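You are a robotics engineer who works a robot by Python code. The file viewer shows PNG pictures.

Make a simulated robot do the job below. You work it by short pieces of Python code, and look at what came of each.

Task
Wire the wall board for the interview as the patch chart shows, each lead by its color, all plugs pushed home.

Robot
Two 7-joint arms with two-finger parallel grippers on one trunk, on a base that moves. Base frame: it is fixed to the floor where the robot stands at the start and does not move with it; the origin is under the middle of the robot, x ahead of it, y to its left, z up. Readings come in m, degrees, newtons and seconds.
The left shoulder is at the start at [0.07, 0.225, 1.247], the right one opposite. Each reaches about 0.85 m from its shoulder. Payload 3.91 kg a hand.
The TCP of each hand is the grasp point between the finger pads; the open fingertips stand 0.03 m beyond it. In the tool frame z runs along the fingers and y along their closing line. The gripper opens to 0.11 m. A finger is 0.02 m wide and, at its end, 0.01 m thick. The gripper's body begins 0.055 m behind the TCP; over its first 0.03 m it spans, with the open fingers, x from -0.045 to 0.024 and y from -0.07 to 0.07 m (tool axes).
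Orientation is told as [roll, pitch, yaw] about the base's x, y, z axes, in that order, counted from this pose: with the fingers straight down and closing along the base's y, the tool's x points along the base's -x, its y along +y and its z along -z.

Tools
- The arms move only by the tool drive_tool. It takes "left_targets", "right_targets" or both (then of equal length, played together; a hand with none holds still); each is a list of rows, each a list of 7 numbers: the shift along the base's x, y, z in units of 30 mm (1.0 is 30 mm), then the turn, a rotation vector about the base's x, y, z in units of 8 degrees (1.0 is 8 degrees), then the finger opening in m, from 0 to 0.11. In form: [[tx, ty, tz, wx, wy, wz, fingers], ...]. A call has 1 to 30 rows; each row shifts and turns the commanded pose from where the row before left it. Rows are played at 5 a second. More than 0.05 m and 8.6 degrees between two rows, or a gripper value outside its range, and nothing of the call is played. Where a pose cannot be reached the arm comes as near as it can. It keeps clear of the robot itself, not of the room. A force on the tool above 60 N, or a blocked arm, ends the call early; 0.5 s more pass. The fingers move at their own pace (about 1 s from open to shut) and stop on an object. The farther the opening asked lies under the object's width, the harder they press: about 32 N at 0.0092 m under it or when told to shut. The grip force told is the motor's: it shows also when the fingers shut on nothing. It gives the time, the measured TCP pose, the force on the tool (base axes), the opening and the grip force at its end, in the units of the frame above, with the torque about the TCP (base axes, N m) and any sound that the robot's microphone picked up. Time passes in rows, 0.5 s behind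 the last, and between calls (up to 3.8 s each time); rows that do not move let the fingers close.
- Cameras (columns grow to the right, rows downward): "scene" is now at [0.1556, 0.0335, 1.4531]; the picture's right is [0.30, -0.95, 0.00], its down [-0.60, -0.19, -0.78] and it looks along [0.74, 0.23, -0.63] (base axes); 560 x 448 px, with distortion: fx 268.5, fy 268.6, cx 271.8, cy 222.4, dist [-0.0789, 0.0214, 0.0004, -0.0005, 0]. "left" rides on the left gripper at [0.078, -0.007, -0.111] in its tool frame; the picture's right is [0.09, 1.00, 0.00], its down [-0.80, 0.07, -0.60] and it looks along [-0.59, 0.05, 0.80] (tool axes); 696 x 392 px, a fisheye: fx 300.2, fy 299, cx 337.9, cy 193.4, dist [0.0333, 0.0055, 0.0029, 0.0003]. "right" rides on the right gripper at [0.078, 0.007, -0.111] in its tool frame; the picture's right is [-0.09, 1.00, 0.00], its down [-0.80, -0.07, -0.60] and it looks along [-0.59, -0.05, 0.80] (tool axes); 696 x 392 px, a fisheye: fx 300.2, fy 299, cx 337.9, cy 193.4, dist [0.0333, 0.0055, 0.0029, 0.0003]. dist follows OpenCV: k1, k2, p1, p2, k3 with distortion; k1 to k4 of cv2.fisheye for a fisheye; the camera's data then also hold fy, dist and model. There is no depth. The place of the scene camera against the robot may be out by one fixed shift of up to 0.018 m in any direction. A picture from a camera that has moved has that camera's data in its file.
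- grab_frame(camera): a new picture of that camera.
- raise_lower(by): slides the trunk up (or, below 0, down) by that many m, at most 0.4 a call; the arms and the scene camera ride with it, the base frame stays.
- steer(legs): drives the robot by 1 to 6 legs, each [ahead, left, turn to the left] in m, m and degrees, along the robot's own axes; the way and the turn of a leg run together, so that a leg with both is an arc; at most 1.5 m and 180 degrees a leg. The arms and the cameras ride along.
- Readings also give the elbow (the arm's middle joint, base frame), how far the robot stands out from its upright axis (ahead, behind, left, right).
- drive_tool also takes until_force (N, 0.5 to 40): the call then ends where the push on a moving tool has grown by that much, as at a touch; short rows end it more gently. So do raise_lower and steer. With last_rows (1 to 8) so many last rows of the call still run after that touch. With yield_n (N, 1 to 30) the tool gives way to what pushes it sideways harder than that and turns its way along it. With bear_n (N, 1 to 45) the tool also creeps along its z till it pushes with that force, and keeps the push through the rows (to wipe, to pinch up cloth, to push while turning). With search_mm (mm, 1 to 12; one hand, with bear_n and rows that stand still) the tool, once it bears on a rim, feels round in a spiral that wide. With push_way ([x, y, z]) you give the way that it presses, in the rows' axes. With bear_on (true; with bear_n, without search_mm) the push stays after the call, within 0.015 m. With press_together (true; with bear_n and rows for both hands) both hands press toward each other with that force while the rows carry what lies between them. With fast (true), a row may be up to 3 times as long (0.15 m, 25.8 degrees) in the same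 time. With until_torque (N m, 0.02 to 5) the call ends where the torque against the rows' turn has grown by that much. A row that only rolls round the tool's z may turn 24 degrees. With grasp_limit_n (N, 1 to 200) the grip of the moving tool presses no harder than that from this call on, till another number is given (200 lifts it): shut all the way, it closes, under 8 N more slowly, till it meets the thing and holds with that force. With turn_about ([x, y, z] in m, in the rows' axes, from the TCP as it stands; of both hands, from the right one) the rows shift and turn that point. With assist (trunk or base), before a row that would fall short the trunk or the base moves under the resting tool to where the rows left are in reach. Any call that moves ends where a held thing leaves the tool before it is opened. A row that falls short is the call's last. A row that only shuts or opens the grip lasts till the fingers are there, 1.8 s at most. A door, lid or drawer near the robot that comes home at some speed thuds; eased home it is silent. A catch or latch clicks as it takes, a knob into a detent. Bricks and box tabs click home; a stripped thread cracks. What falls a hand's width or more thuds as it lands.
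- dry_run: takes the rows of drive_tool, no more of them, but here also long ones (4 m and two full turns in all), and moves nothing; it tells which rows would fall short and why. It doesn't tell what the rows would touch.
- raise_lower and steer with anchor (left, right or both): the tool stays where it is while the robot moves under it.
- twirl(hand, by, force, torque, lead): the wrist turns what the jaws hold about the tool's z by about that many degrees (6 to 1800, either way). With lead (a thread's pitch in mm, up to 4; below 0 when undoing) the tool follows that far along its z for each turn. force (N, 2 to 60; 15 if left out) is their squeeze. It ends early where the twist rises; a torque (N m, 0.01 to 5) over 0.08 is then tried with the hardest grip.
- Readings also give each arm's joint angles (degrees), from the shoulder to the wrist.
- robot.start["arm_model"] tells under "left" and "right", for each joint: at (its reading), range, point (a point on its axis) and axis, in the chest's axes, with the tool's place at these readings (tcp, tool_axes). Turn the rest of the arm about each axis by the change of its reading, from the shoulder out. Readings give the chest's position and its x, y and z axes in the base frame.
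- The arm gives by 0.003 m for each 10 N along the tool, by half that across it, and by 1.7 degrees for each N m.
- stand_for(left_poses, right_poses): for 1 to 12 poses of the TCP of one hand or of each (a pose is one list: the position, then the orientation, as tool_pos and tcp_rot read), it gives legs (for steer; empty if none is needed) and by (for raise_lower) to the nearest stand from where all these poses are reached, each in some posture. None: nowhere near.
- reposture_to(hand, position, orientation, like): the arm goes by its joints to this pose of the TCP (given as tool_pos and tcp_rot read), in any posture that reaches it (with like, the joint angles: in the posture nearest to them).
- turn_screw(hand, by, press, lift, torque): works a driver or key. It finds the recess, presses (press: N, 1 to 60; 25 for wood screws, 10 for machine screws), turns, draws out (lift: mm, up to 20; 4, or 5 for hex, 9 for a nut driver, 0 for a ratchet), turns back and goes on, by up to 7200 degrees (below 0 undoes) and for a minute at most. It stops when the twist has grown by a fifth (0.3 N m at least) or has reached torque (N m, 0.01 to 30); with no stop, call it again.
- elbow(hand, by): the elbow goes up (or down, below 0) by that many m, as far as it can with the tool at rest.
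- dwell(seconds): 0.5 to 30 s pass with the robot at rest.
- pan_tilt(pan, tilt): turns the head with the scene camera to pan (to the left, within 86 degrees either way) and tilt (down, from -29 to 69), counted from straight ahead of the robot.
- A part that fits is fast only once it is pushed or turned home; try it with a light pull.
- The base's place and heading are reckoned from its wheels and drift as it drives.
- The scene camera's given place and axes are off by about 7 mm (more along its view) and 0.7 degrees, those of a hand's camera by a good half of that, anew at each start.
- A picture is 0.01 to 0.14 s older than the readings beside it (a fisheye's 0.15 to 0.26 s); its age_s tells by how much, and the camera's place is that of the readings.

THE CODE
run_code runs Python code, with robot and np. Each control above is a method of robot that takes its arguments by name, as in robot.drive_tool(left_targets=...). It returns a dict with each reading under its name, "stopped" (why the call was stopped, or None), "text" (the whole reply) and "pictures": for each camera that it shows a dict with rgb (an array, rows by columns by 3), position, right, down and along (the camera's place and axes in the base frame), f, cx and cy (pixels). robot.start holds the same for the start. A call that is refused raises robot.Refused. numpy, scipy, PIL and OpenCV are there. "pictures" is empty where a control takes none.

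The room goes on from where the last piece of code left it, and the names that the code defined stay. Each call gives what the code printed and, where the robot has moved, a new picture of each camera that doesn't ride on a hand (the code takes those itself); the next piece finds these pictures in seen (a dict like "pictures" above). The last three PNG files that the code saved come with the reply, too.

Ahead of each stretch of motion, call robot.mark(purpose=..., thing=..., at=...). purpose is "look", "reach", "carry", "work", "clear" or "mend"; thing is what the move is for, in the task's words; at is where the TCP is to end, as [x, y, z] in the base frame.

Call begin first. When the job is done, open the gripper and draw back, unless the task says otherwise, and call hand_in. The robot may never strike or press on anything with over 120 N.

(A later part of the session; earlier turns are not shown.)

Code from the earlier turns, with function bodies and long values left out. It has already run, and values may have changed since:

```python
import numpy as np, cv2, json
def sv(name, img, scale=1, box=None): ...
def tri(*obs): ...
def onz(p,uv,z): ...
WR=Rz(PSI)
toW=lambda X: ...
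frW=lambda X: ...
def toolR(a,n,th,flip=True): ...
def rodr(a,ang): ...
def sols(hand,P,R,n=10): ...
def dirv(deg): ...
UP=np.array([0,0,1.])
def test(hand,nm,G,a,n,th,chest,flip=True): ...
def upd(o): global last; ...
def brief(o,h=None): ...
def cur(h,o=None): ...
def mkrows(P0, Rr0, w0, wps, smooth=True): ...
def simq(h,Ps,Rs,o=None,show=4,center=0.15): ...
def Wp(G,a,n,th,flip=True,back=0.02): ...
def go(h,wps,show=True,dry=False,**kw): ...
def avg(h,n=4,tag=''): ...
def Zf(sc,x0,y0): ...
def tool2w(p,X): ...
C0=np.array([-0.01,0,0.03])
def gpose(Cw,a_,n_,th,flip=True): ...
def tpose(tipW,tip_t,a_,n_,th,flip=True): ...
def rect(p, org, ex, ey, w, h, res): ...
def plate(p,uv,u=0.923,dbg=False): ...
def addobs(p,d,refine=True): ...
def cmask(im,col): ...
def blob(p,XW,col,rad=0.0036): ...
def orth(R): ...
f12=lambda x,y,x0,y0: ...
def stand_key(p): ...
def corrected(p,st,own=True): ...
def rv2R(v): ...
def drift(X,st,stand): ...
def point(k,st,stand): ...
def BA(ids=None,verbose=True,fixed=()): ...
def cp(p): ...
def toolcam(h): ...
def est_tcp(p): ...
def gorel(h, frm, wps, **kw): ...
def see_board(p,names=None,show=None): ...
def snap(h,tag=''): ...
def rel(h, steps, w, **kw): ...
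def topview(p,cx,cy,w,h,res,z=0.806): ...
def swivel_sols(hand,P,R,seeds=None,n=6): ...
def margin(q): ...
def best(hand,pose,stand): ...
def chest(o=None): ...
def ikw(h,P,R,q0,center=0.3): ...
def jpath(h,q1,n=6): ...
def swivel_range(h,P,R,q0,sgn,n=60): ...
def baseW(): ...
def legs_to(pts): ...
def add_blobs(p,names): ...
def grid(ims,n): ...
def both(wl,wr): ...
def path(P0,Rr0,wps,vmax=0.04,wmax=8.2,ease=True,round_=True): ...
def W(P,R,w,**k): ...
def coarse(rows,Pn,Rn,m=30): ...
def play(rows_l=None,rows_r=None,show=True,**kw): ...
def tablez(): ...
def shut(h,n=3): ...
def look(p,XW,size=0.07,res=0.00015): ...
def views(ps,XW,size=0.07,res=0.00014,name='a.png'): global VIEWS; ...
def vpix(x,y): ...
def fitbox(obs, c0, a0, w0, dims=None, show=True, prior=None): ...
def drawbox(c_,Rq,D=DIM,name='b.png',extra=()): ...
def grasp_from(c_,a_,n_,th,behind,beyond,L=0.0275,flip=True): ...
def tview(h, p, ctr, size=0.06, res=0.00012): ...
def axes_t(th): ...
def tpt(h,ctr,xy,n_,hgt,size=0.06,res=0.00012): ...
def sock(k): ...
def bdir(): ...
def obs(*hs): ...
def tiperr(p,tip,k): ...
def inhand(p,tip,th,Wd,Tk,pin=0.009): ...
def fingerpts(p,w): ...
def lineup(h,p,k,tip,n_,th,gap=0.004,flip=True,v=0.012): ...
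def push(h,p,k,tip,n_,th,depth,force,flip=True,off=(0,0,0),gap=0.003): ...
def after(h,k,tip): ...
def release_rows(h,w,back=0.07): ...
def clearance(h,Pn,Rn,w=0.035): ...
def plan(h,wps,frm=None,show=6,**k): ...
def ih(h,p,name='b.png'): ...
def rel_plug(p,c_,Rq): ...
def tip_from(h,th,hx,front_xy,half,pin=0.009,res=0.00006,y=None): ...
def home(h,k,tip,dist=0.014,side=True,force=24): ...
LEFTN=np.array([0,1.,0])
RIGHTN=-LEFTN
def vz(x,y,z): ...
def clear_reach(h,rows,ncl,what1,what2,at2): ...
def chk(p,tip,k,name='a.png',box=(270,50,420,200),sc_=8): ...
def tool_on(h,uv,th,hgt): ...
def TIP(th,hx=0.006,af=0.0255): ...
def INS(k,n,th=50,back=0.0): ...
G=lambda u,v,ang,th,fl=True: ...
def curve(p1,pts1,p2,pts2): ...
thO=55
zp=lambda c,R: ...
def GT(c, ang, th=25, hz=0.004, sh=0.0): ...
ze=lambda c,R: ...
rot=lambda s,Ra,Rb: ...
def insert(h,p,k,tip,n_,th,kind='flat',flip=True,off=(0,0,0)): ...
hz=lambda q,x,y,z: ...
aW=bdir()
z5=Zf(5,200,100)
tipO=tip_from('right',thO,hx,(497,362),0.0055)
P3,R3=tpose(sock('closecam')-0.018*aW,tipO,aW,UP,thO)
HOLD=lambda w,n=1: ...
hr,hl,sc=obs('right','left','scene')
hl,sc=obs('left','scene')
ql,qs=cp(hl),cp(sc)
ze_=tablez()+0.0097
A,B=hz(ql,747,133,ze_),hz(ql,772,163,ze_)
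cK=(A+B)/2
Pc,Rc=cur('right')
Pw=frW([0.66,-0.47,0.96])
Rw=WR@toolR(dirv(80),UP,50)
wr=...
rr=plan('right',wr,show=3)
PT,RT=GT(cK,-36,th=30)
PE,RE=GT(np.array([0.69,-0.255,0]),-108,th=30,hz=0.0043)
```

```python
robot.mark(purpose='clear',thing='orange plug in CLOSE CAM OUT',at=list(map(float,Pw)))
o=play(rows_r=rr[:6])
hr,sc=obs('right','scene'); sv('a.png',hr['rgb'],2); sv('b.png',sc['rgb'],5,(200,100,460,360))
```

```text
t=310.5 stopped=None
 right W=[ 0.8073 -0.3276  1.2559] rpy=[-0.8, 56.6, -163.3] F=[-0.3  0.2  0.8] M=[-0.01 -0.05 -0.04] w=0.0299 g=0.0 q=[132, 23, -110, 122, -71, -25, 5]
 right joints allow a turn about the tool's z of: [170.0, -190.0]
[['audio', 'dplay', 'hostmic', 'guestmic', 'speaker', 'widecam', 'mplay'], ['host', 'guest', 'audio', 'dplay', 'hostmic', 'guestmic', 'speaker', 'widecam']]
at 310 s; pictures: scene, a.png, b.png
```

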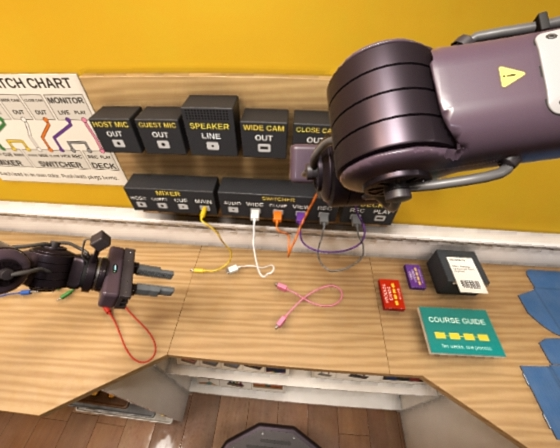

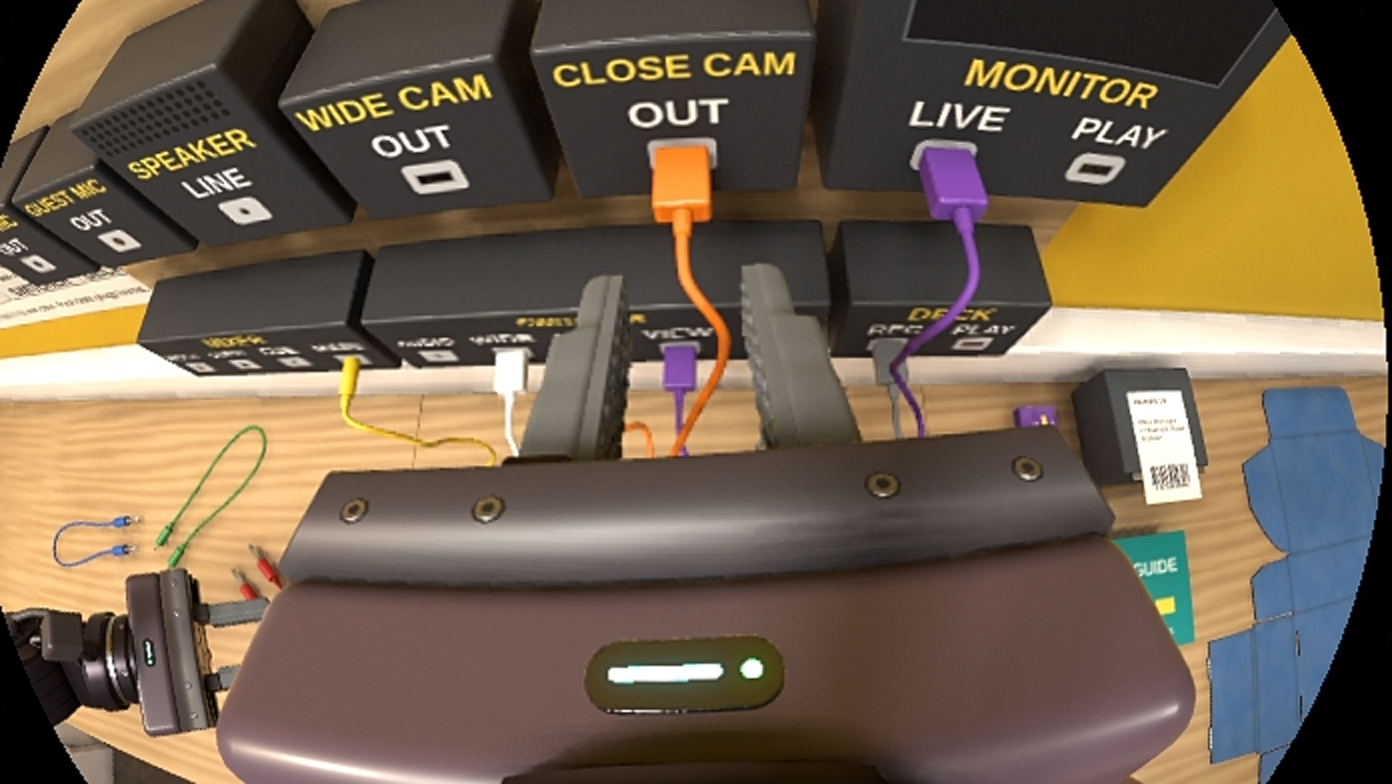

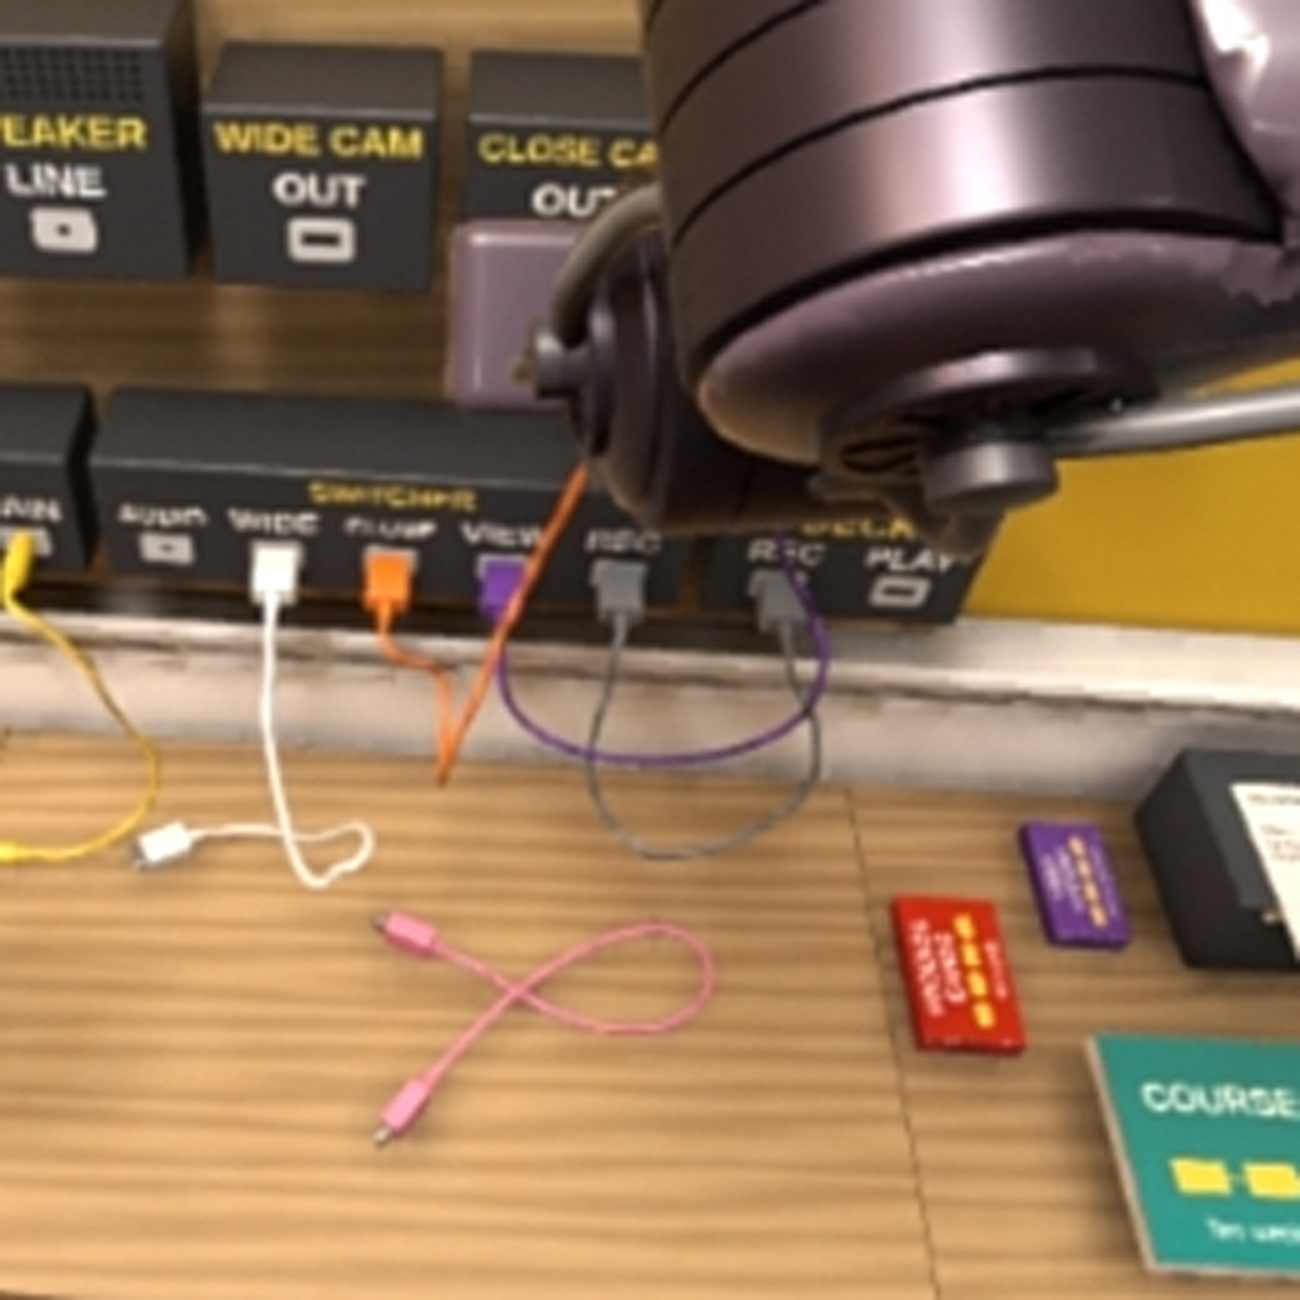

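```python
rl=path(*est_tcp(hl),[W(frW([0.68,-0.19,0.95]),rot(0.6,cur('left')[1],RT),0.024),W(PT+frW([-0.01,0.007,0.04]),RT,0.024,v=0.03)])[0]
robot.mark(purpose='reach',thing='pink lead, first plug (to turn it)',at=list(map(float,PT)))
o=play(rows_r=rr[6:],rows_l=HOLD(0.03,3)+rl)
hl,hr,sc=obs('left','right','scene'); views([cp(hl),cp(hr)],cK,0.09,0.00014); sv('b.png',hr['rgb'],2)
```

```text
t=314.3 stopped=None
 left W=[ 0.7012 -0.2662  0.8775] rpy=[-0.3, 29.9, 157.1] F=[0.5 0.2 0. ] M=[0.01 0.02 0.  ] w=0.0240 g=0.0 q=[69, 34, -112, 109, -30, -40, -73]
 right W=[ 0.6577 -0.4727  0.9591] rpy=[-0.2, 49.6, -86.7] F=[-0.4 -0.6 -0.5] M=[ 0.02 -0.   -0.04] w=0.0238 g=0.1 q=[82, 80, -120, 118, -22, 19, -137]
 left joints allow a turn about the tool's z of: [130.0, -360.0] | right joints allow a turn about the tool's z of: [310.0, -30.0]
[[], [], ['host', 'audio', 'dplay', 'hostmic', 'guestmic', 'speaker', 'widecam', 'mplay']]
at 314 s; pictures: scene, a.png, b.png
```

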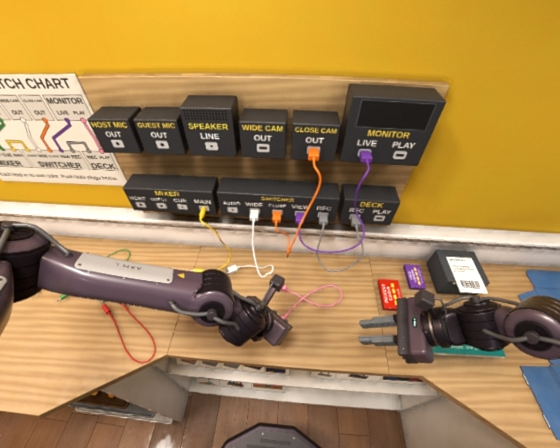

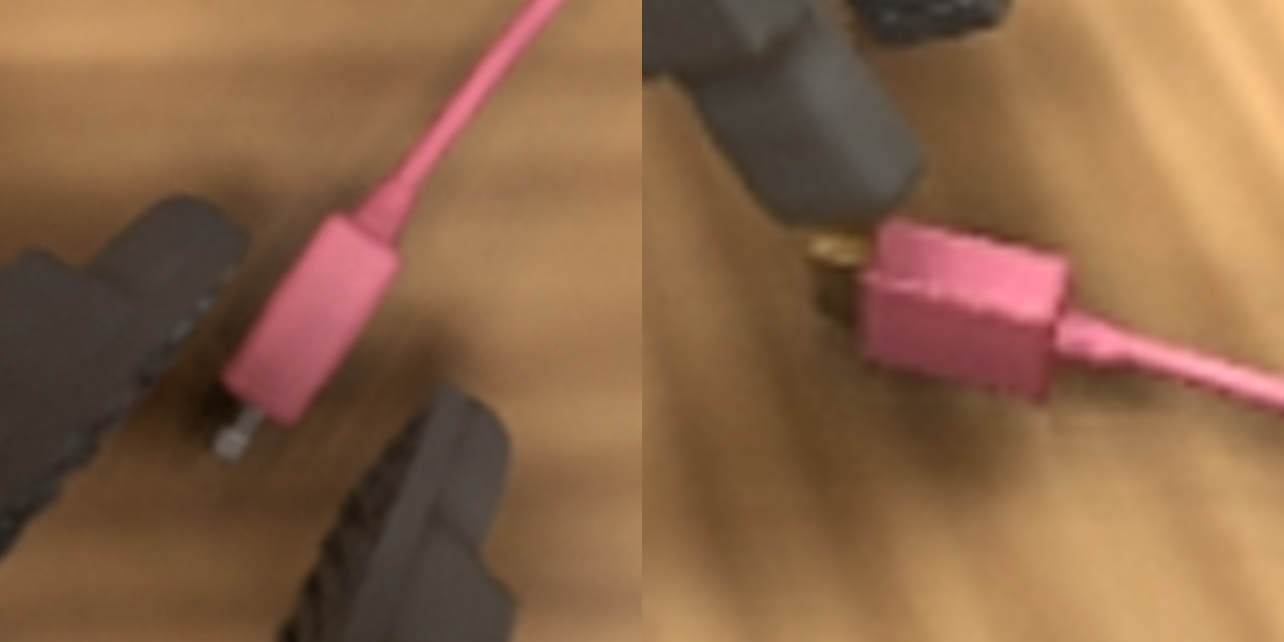

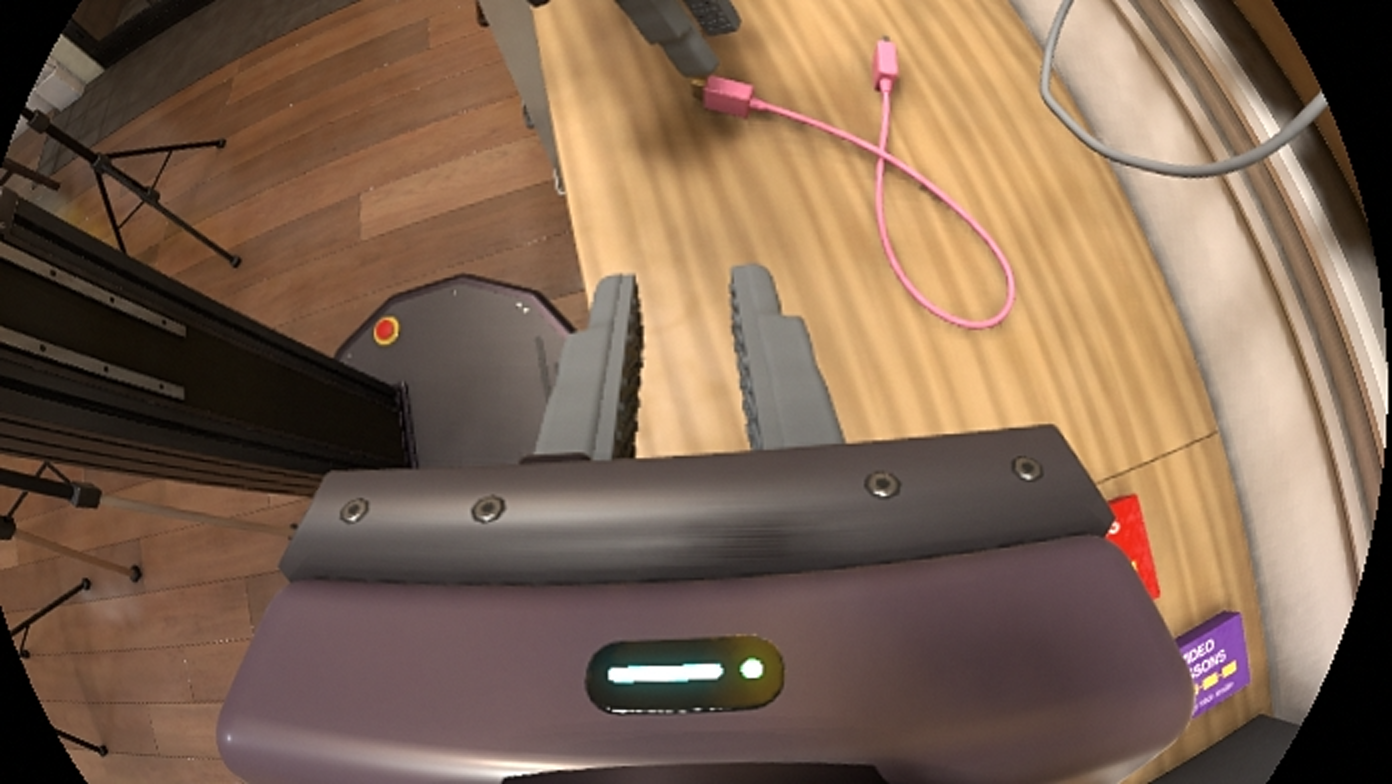

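```python
ztop=tablez()+0.0194
r_=(vz(333,213,ztop)+vz(403,260,ztop))/2; f_=(vz(220,382,ztop)+vz(290,428,ztop))/2; cK=(r_+f_)/2; ang=np.degrees(np.arctan2(*(r_-f_)[1::-1])); print(cK,ang,np.linalg.norm(r_-f_))
PT,RT=GT(cK,ang,th=30)
o=play(rows_l=path(*est_tcp(hl),[W(PT,RT,0.024,v=0.016)])[0]+HOLD(0.0,3))
PE,RE=GT(np.array([0.715,-0.265,0]),-105,th=30,hz=0.0043); Pm,Rm=GT(np.array([0.718,-0.272,0]),-70,th=30,hz=0.008)
robot.mark(purpose='carry',thing='pink plug, turned on the bench for a plugging grip',at=list(map(float,PE)))
o=play(rows_l=path(PT,RT,[W(Pm,Rm,0),W(PE+[0,0,0.003],RE,0),W(PE,RE,0,n=1)])[0]+HOLD(0.044,3))
hl,hr=obs('left','right'); views([cp(hl),cp(hr)],[0.715,-0.265,0.81],0.09,0.00014)
```

```text
[ 0.7212 -0.277   0.8196] -33.763603685765176 0.027092343595480996
t=316.3 stopped=None
 left W=[ 0.7122 -0.2713  0.8353] rpy=[0.1, 29.9, 159.8] F=[-0.2  0.5  0.3] M=[ 0.03 -0.02 -0.01] w=0.0108 g=32.5 q=[65, 30, -114, 100, -23, -40, -76]
 left joints allow a turn about the tool's z of: [130.0, -320.0]
t=319.8 stopped=None
 left W=[ 0.7173 -0.2546  0.8353] rpy=[0.3, 30.1, 88.7] F=[-1.3  0.1  0.8] M=[-0.01  0.03 -0.01] w=0.0436 g=0.0 q=[80, 25, -127, 84, -26, 15, -133]
 left joints allow a turn about the tool's z of: [50.0, -350.0]
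[[], []]
at 320 s; pictures: scene, a.png
```

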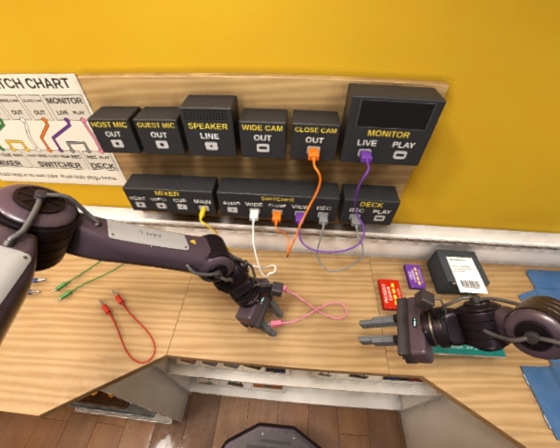

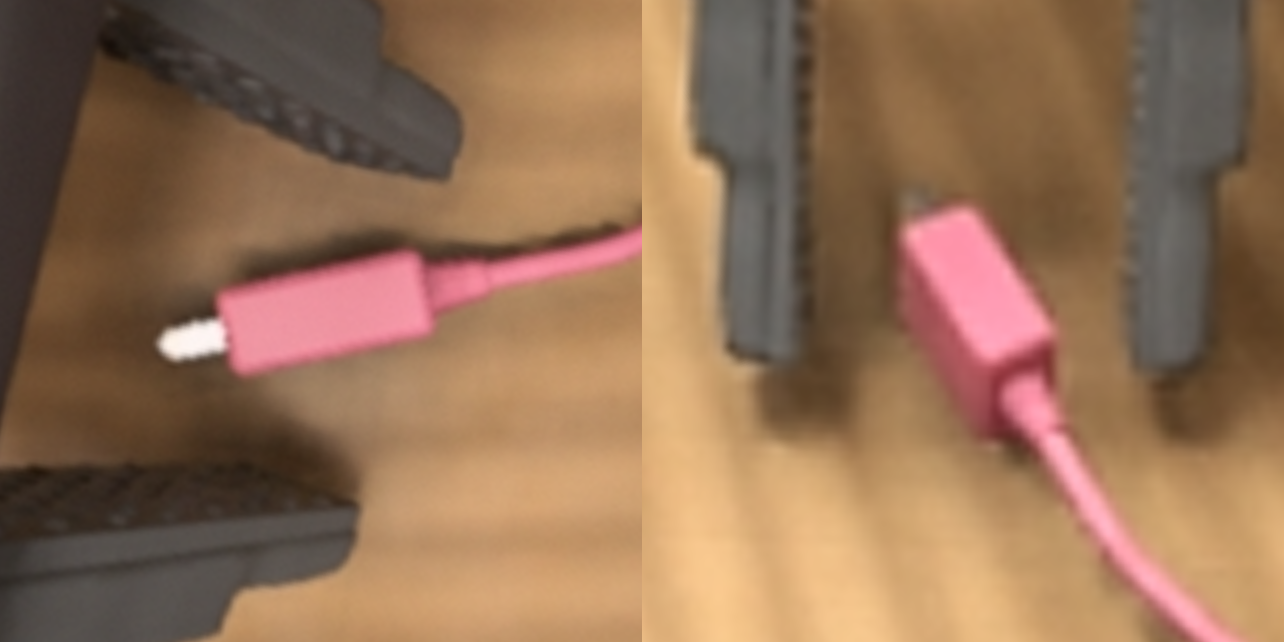

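```python
r_=(vz(420,247,ztop)+vz(437,330,ztop))/2; f_=(vz(215,296,ztop)+vz(237,378,ztop))/2; cK=np.r_[((r_+f_)/2)[:2],tablez()+0.0097]; angK=np.degrees(np.arctan2(*(f_-r_)[1::-1])); print(cK,angK)
thK=53; PK,RK=grasp_from(cK,dirv(angK),UP,thK,0.0165,0.0068,L=0.027)
Pc,Rc=cur('left')
rl=plan('left',[W(Pc-0.04*Rc[:,2],Rc,0.044,v=0.025),W(frW([0.70,-0.04,0.98]),WR@toolR(dirv(-70),UP,50),0.032)],show=0)
rr=plan('right',[W(PK+frW([0.0,-0.01,0.035]),RK,0.022,v=0.03)],frm=est_tcp(hr),show=3)
robot.mark(purpose='reach',thing='pink lead, first plug',at=list(map(float,PK)))
o=play(rows_l=rl,rows_r=HOLD(0.024,3)+rr)
hr,hl,sc=obs('right','left','scene'); views([cp(hr),cp(hl)],cK,0.07,0.0001); sv('b.png',sc['rgb'],5,(200,170,460,400))
```

```text
[ 0.7164 -0.2658  0.8099] 103.45215672917578
8 rows; every row is in reach
clear: body-board 0.110 (row 2), fingers-board 0.166, body-table 0.060, fingers-table 0.004
8 rows; every row is in reach
clear: body-board 0.100 (row 8), fingers-board 0.196, body-table 0.061, fingers-table 0.038
0 [  72   80 -110  117  -24   19 -138] 0.0 elb [ 0.42 -0.81  1.3 ]
3 [  58   63  -95  106  -30   19 -142] 0.0 elb [ 0.49 -0.77  1.24]
6 [  59   46  -96   90  -33   23 -147] 0.0 elb [ 0.55 -0.72  1.2 ]
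8 [  61   33 -102   78  -31   29 -148] 0.0 elb [ 0.59 -0.66  1.19]
t=323.2 stopped=None
 left W=[ 0.7004 -0.039   0.9807] rpy=[-0.4, 49.8, 123.0] F=[-0.4 -0.3 -0.2] M=[0.01 0.02 0.04] w=0.0320 g=0.1 q=[89, 86, -122, 113, -24, 24, -133]
 right W=[ 0.7188 -0.2939  0.8621] rpy=[-0.4, 52.8, -63.6] F=[ 0.3 -0.1  0.2] M=[-0.01  0.   -0.01] w=0.0218 g=0.0 q=[70, 32, -118, 80, -16, 32, -137]
 left joints allow a turn about the tool's z of: [40.0, -300.0] | right joints allow a turn about the tool's z of: [360.0, -50.0]
[[], [], ['guest', 'cue', 'audio', 'dplay', 'hostmic', 'guestmic', 'speaker', 'widecam', 'mplay']]
at 323 s; pictures: scene, a.png, b.png
```

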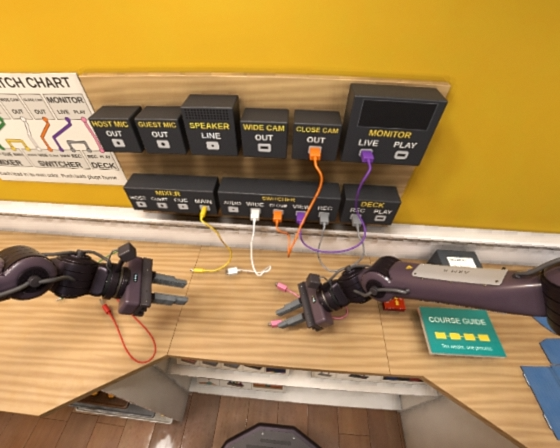

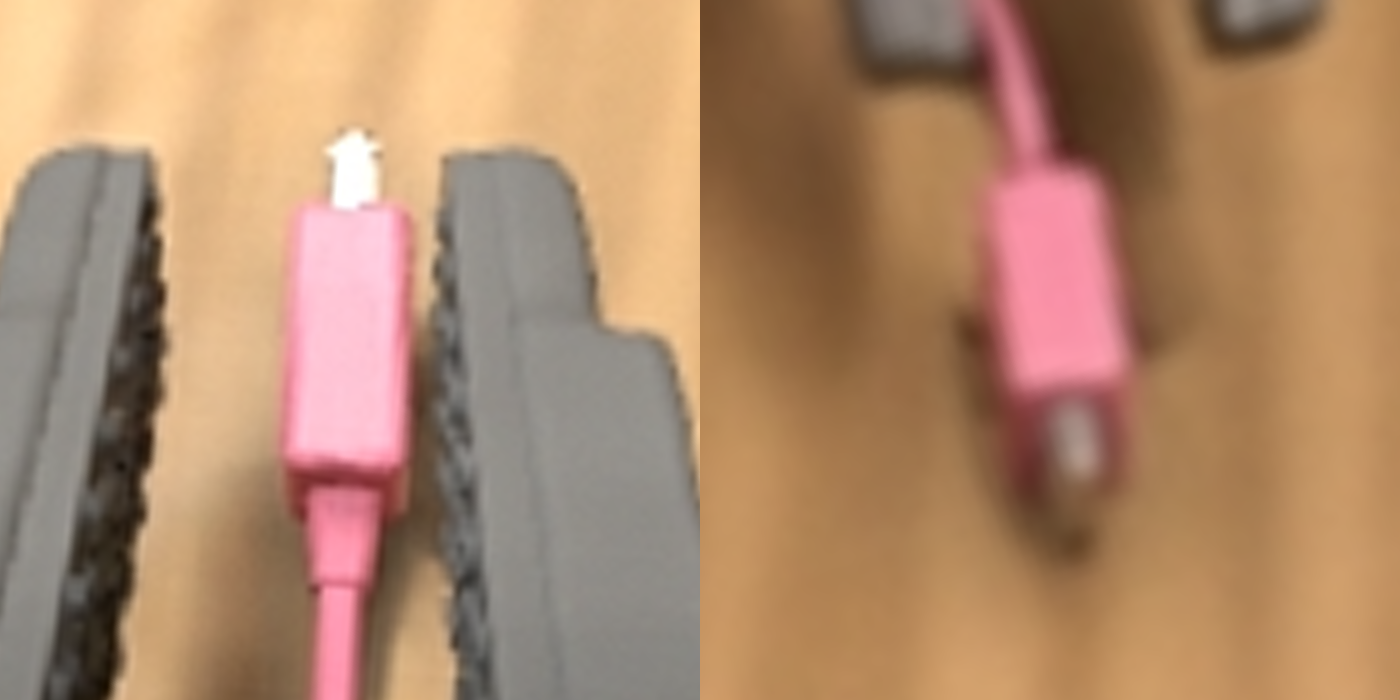

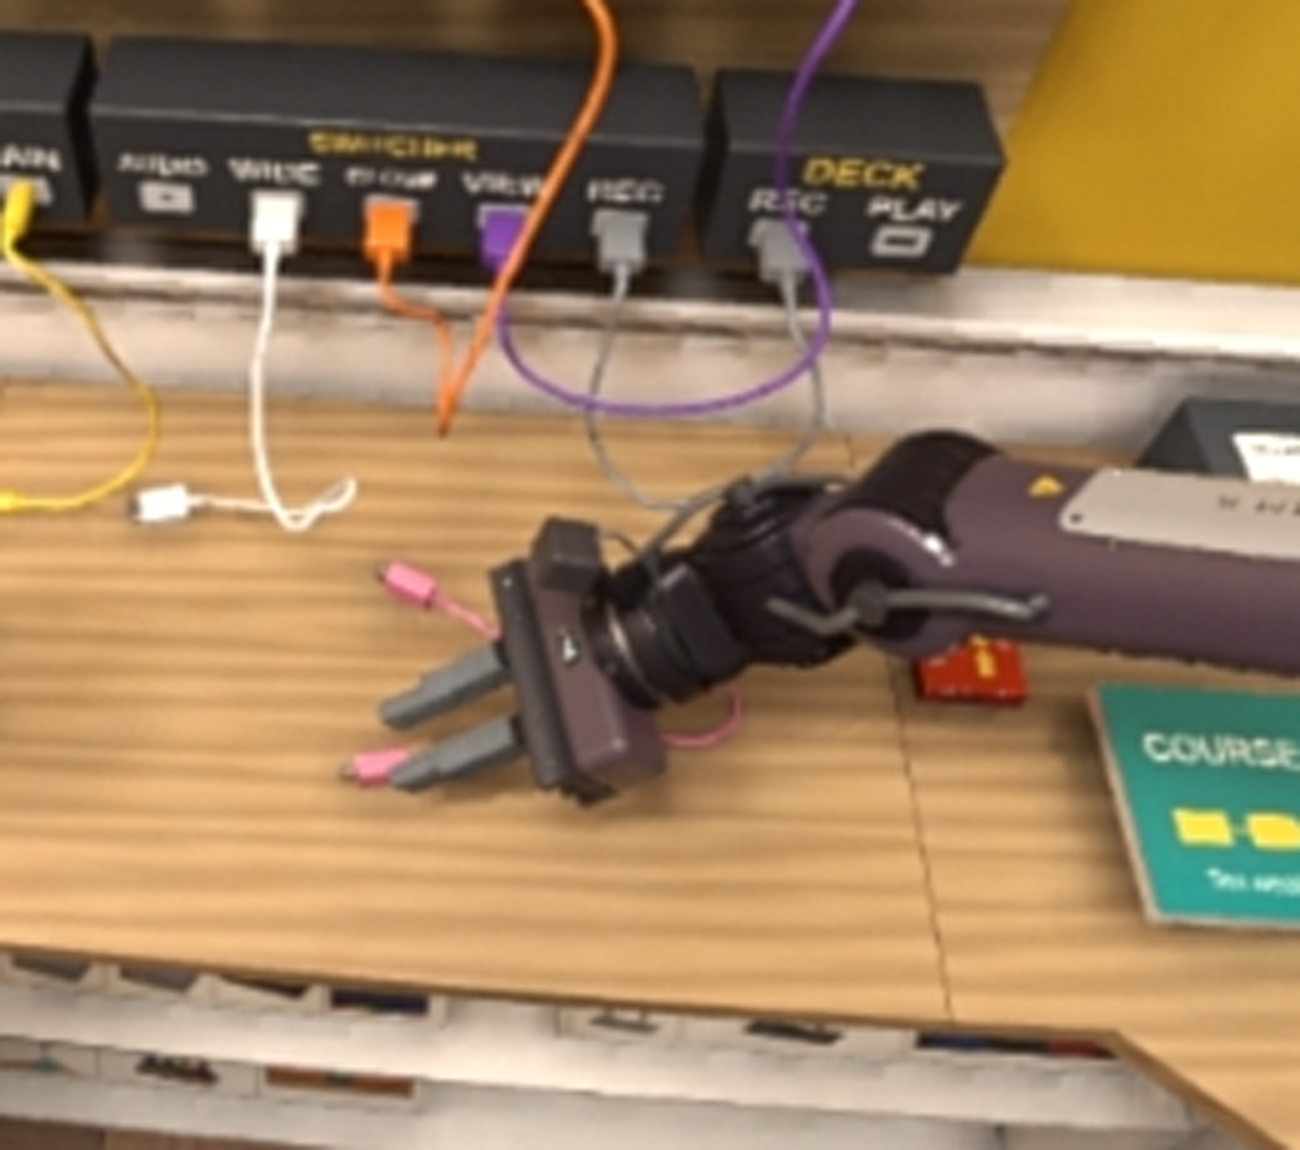

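```python
f_=vz(353,205,ztop); r_=vz(345,470,ztop); cK=np.r_[((r_+f_)/2)[:2],tablez()+0.0097]; angK=np.degrees(np.arctan2(*(f_-r_)[1::-1])); print(cK,angK,np.linalg.norm(f_-r_))
PK,RK=grasp_from(cK,dirv(angK),UP,thK,0.0165,0.0068,L=0.027)
rr=plan('right',[W(PK+frW([0,-0.004,0.02]),RK,0.022,v=0.018),W(PK,RK,0.022,v=0.012)],frm=est_tcp(hr),show=0)
o=play(rows_r=rr+HOLD(0.022)+HOLD(0.0,3))
hr,hl=obs('right','left'); ih('right',hr); views([cp(hr),cp(hl)],cK,0.07,0.0001)
```

```text
[ 0.7169 -0.268   0.8099] 102.03808524482929 0.027219501244020002
3 rows; every row is in reach
clear: body-board 0.103 (row 0), fingers-board 0.198, body-table 0.026, fingers-table 0.003
t=325.3 stopped=None
 right W=[ 0.7215 -0.2898  0.8295] rpy=[0.4, 53.1, -63.9] F=[ 0.4 -0.1 -0.5] M=[ 0.01 -0.01 -0.02] w=0.0110 g=31.7 q=[66, 28, -118, 74, -14, 32, -138]
 right joints allow a turn about the tool's z of: [360.0, -60.0]
[[], []]
at 325 s; pictures: scene, b.png, a.png
```

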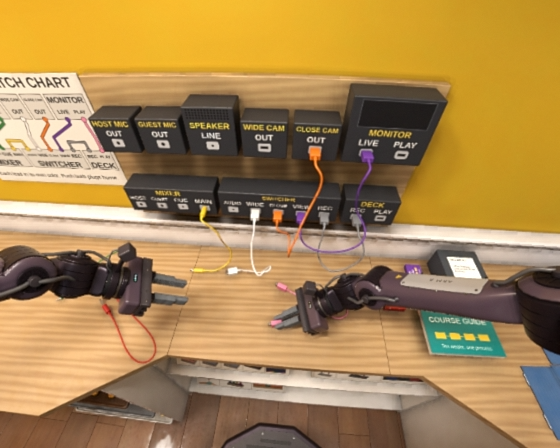

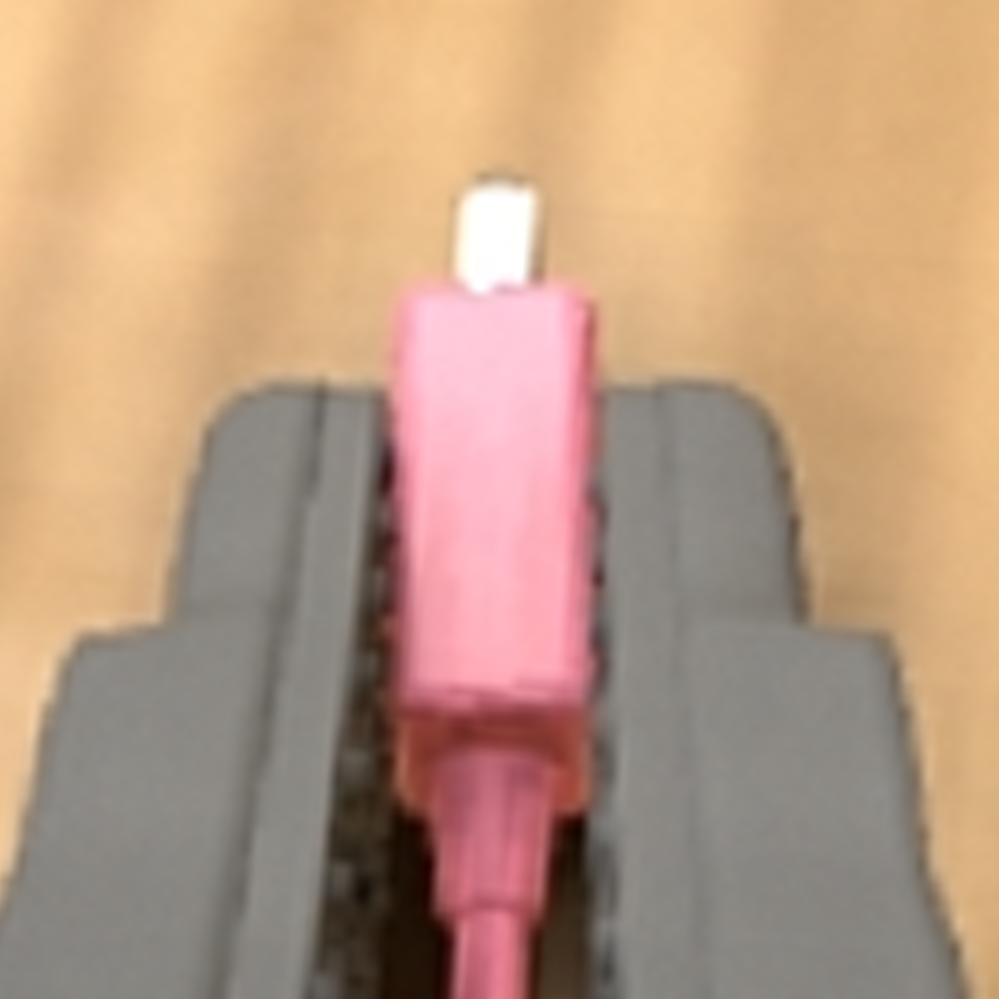

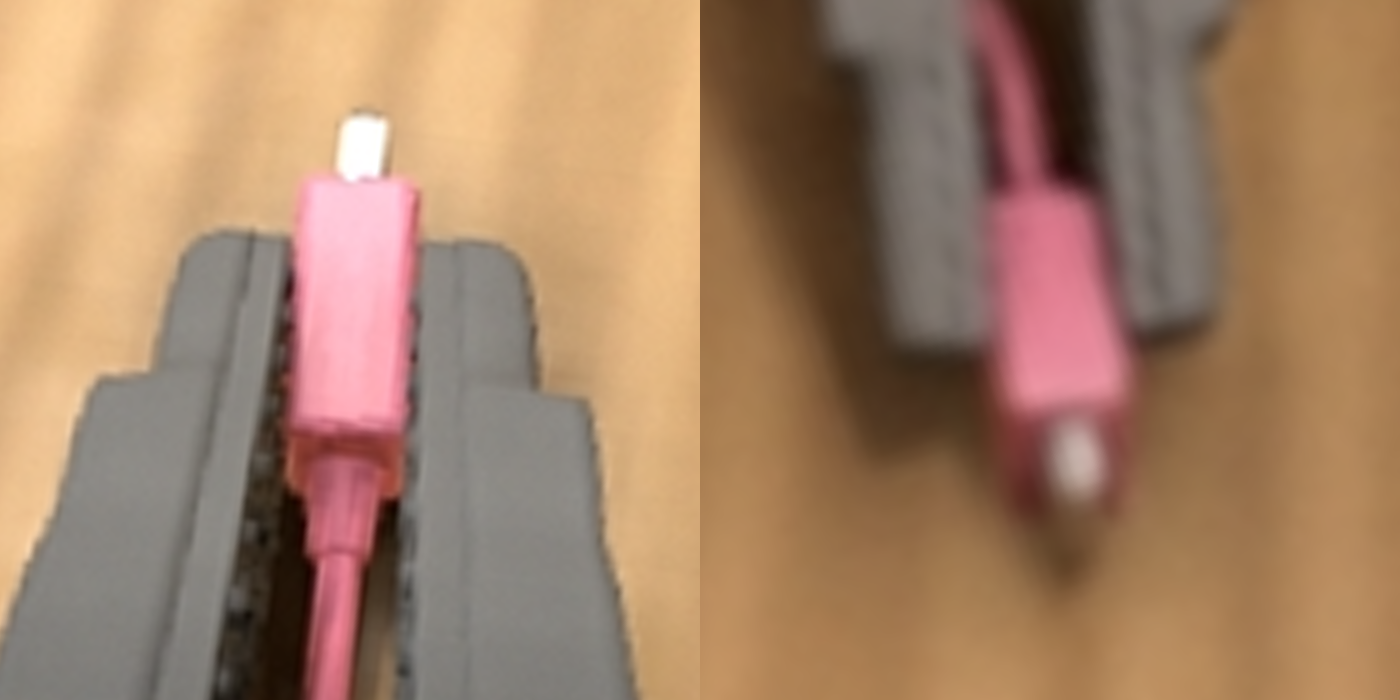

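```python
P_,R_=est_tcp(hr); hx=tablez()+0.0097-toW(P_+R_@C0)[2]; print(hx)
Xf,_=tri(vpix(362,178),vpix(1070,405)); print(toW(Xf))
tipK=tip_from('right',thK,hx-0.0003,(497,288),0.0097); print(tipK)
qs=cp(sc); pl=toW(onz(qs,np.array([z5(*p) for p in [(435,943),(515,993),(600,1028),(660,1028),(700,1005),(713,970),(690,935),(650,928),(590,945),(515,993),(425,1085)]]),0.804))
print(np.linalg.norm(np.diff(pl,axis=0),axis=1).sum())
print(best('right',INS('mplay',RIGHTN,53),(0.284,-0.289,0,1.325)),best('right',INS('dplay',RIGHTN,53),(0.284,-0.289,0,1.325)),best('left',INS('mplay',LEFTN,53),(0.284,-0.289,0,1.325)))
```

```text
0.00590967991698399
[ 0.7138 -0.2534  0.8183]
front a 0.01793371082054238 y -8.948600177852281e-05
[ 0.0107 -0.0001  0.0481]
0.4075795876428031
(32, [8, 47, 0, 111, -30, 3, -36]) (52, [2, 40, -11, 91, -20, 20, -55]) (34, [56, 11, -76, 92, 19, -35, -41])
at 325 s; pictures: none, as the robot has not moved
```

```python
P3,R3=tpose(sock('mplay')-0.018*aW,tipK,aW,RIGHTN,thK)
def at(tipW,tip,R): return frW(tipW)-R@tip,R
wr=[W(*at([0.705,-0.27,0.86],tipK,rot(0.12,R_,R3)),0,v=0.03),W(*at([0.76,-0.46,1.06],tipK,rot(0.7,R_,R3)),0),W(*at(sock('mplay')+[-0.07,-0.005,-0.008],tipK,rot(0.97,R_,R3)),0,v=0.03),W(P3,R3,0,v=0.02)]
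rr=plan('right',wr,frm=(P_,R_),show=3)
```

```text
20 rows; every row is in reach
clear: body-board 0.078 (row 20), fingers-board 0.030, body-table 0.027, fingers-table 0.004
0 [  65   28 -116   73  -15   33 -139] 0.0 elb [ 0.6  -0.64  1.2 ]
3 [  57   46 -102   85  -16   38 -129] 0.0 elb [ 0.54 -0.71  1.2 ]
6 [  44   59  -85   93  -11   45 -111] 0.0 elb [ 0.48 -0.76  1.2 ]
9 [ 26  71 -68 101   4  46 -85] 0.0 elb [ 0.42 -0.79  1.22]
12 [ 12  81 -57 110  23  39 -55] 0.0 elb [ 0.38 -0.81  1.26]
15 [ 12  89 -51 119  28  23 -33] 0.0 elb [ 0.37 -0.81  1.31]
18 [ 18  91 -44 124  22   9 -15] 0.0 elb [ 0.37 -0.81  1.32]
20 [ 22  83 -40 119  11   6 -15] 0.0 elb [ 0.39 -0.81  1.28]
at 325 s; pictures: scene
```

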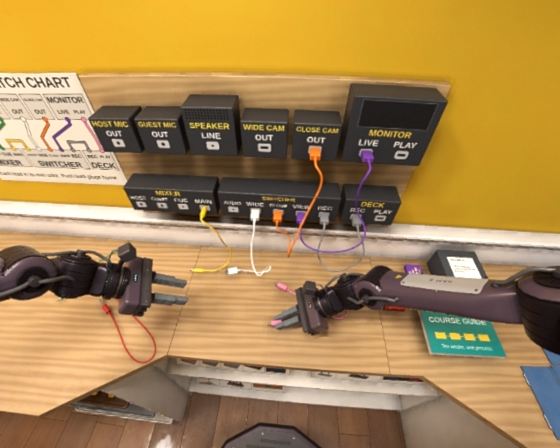

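```python
robot.mark(purpose='carry',thing='pink plug to MONITOR PLAY',at=list(map(float,P3)))
o=play(rows_r=rr+HOLD(0.0))
hr,hl,sc=obs('right','left','scene'); print(tiperr(hr,tipK,'mplay'),toW(P3)); chk(hr,tipK,'mplay'); sv('b.png',sc['rgb'],5,(240,110,500,370)); sv('c.png',hr['rgb'],2)
```

```text
t=330.3 stopped=None
 right W=[ 0.8473 -0.5121  1.2144] rpy=[-90.0, 0.3, 140.8] F=[-0.4 -0.1 -1. ] M=[ 0.    0.   -0.01] w=0.0110 g=32.6 q=[43, 85, -63, 119, 14, 6, -13]
 right joints allow a turn about the tool's z of: [180.0, -160.0]
[['dplay', 'mplay'], [], ['host', 'guest', 'cue', 'audio', 'dplay', 'hostmic', 'guestmic', 'speaker', 'widecam']]
[-0.0163  0.0007 -0.0007] [ 0.8457 -0.5135  1.2147]
at 330 s; pictures: scene, a.png, b.png, c.png
```

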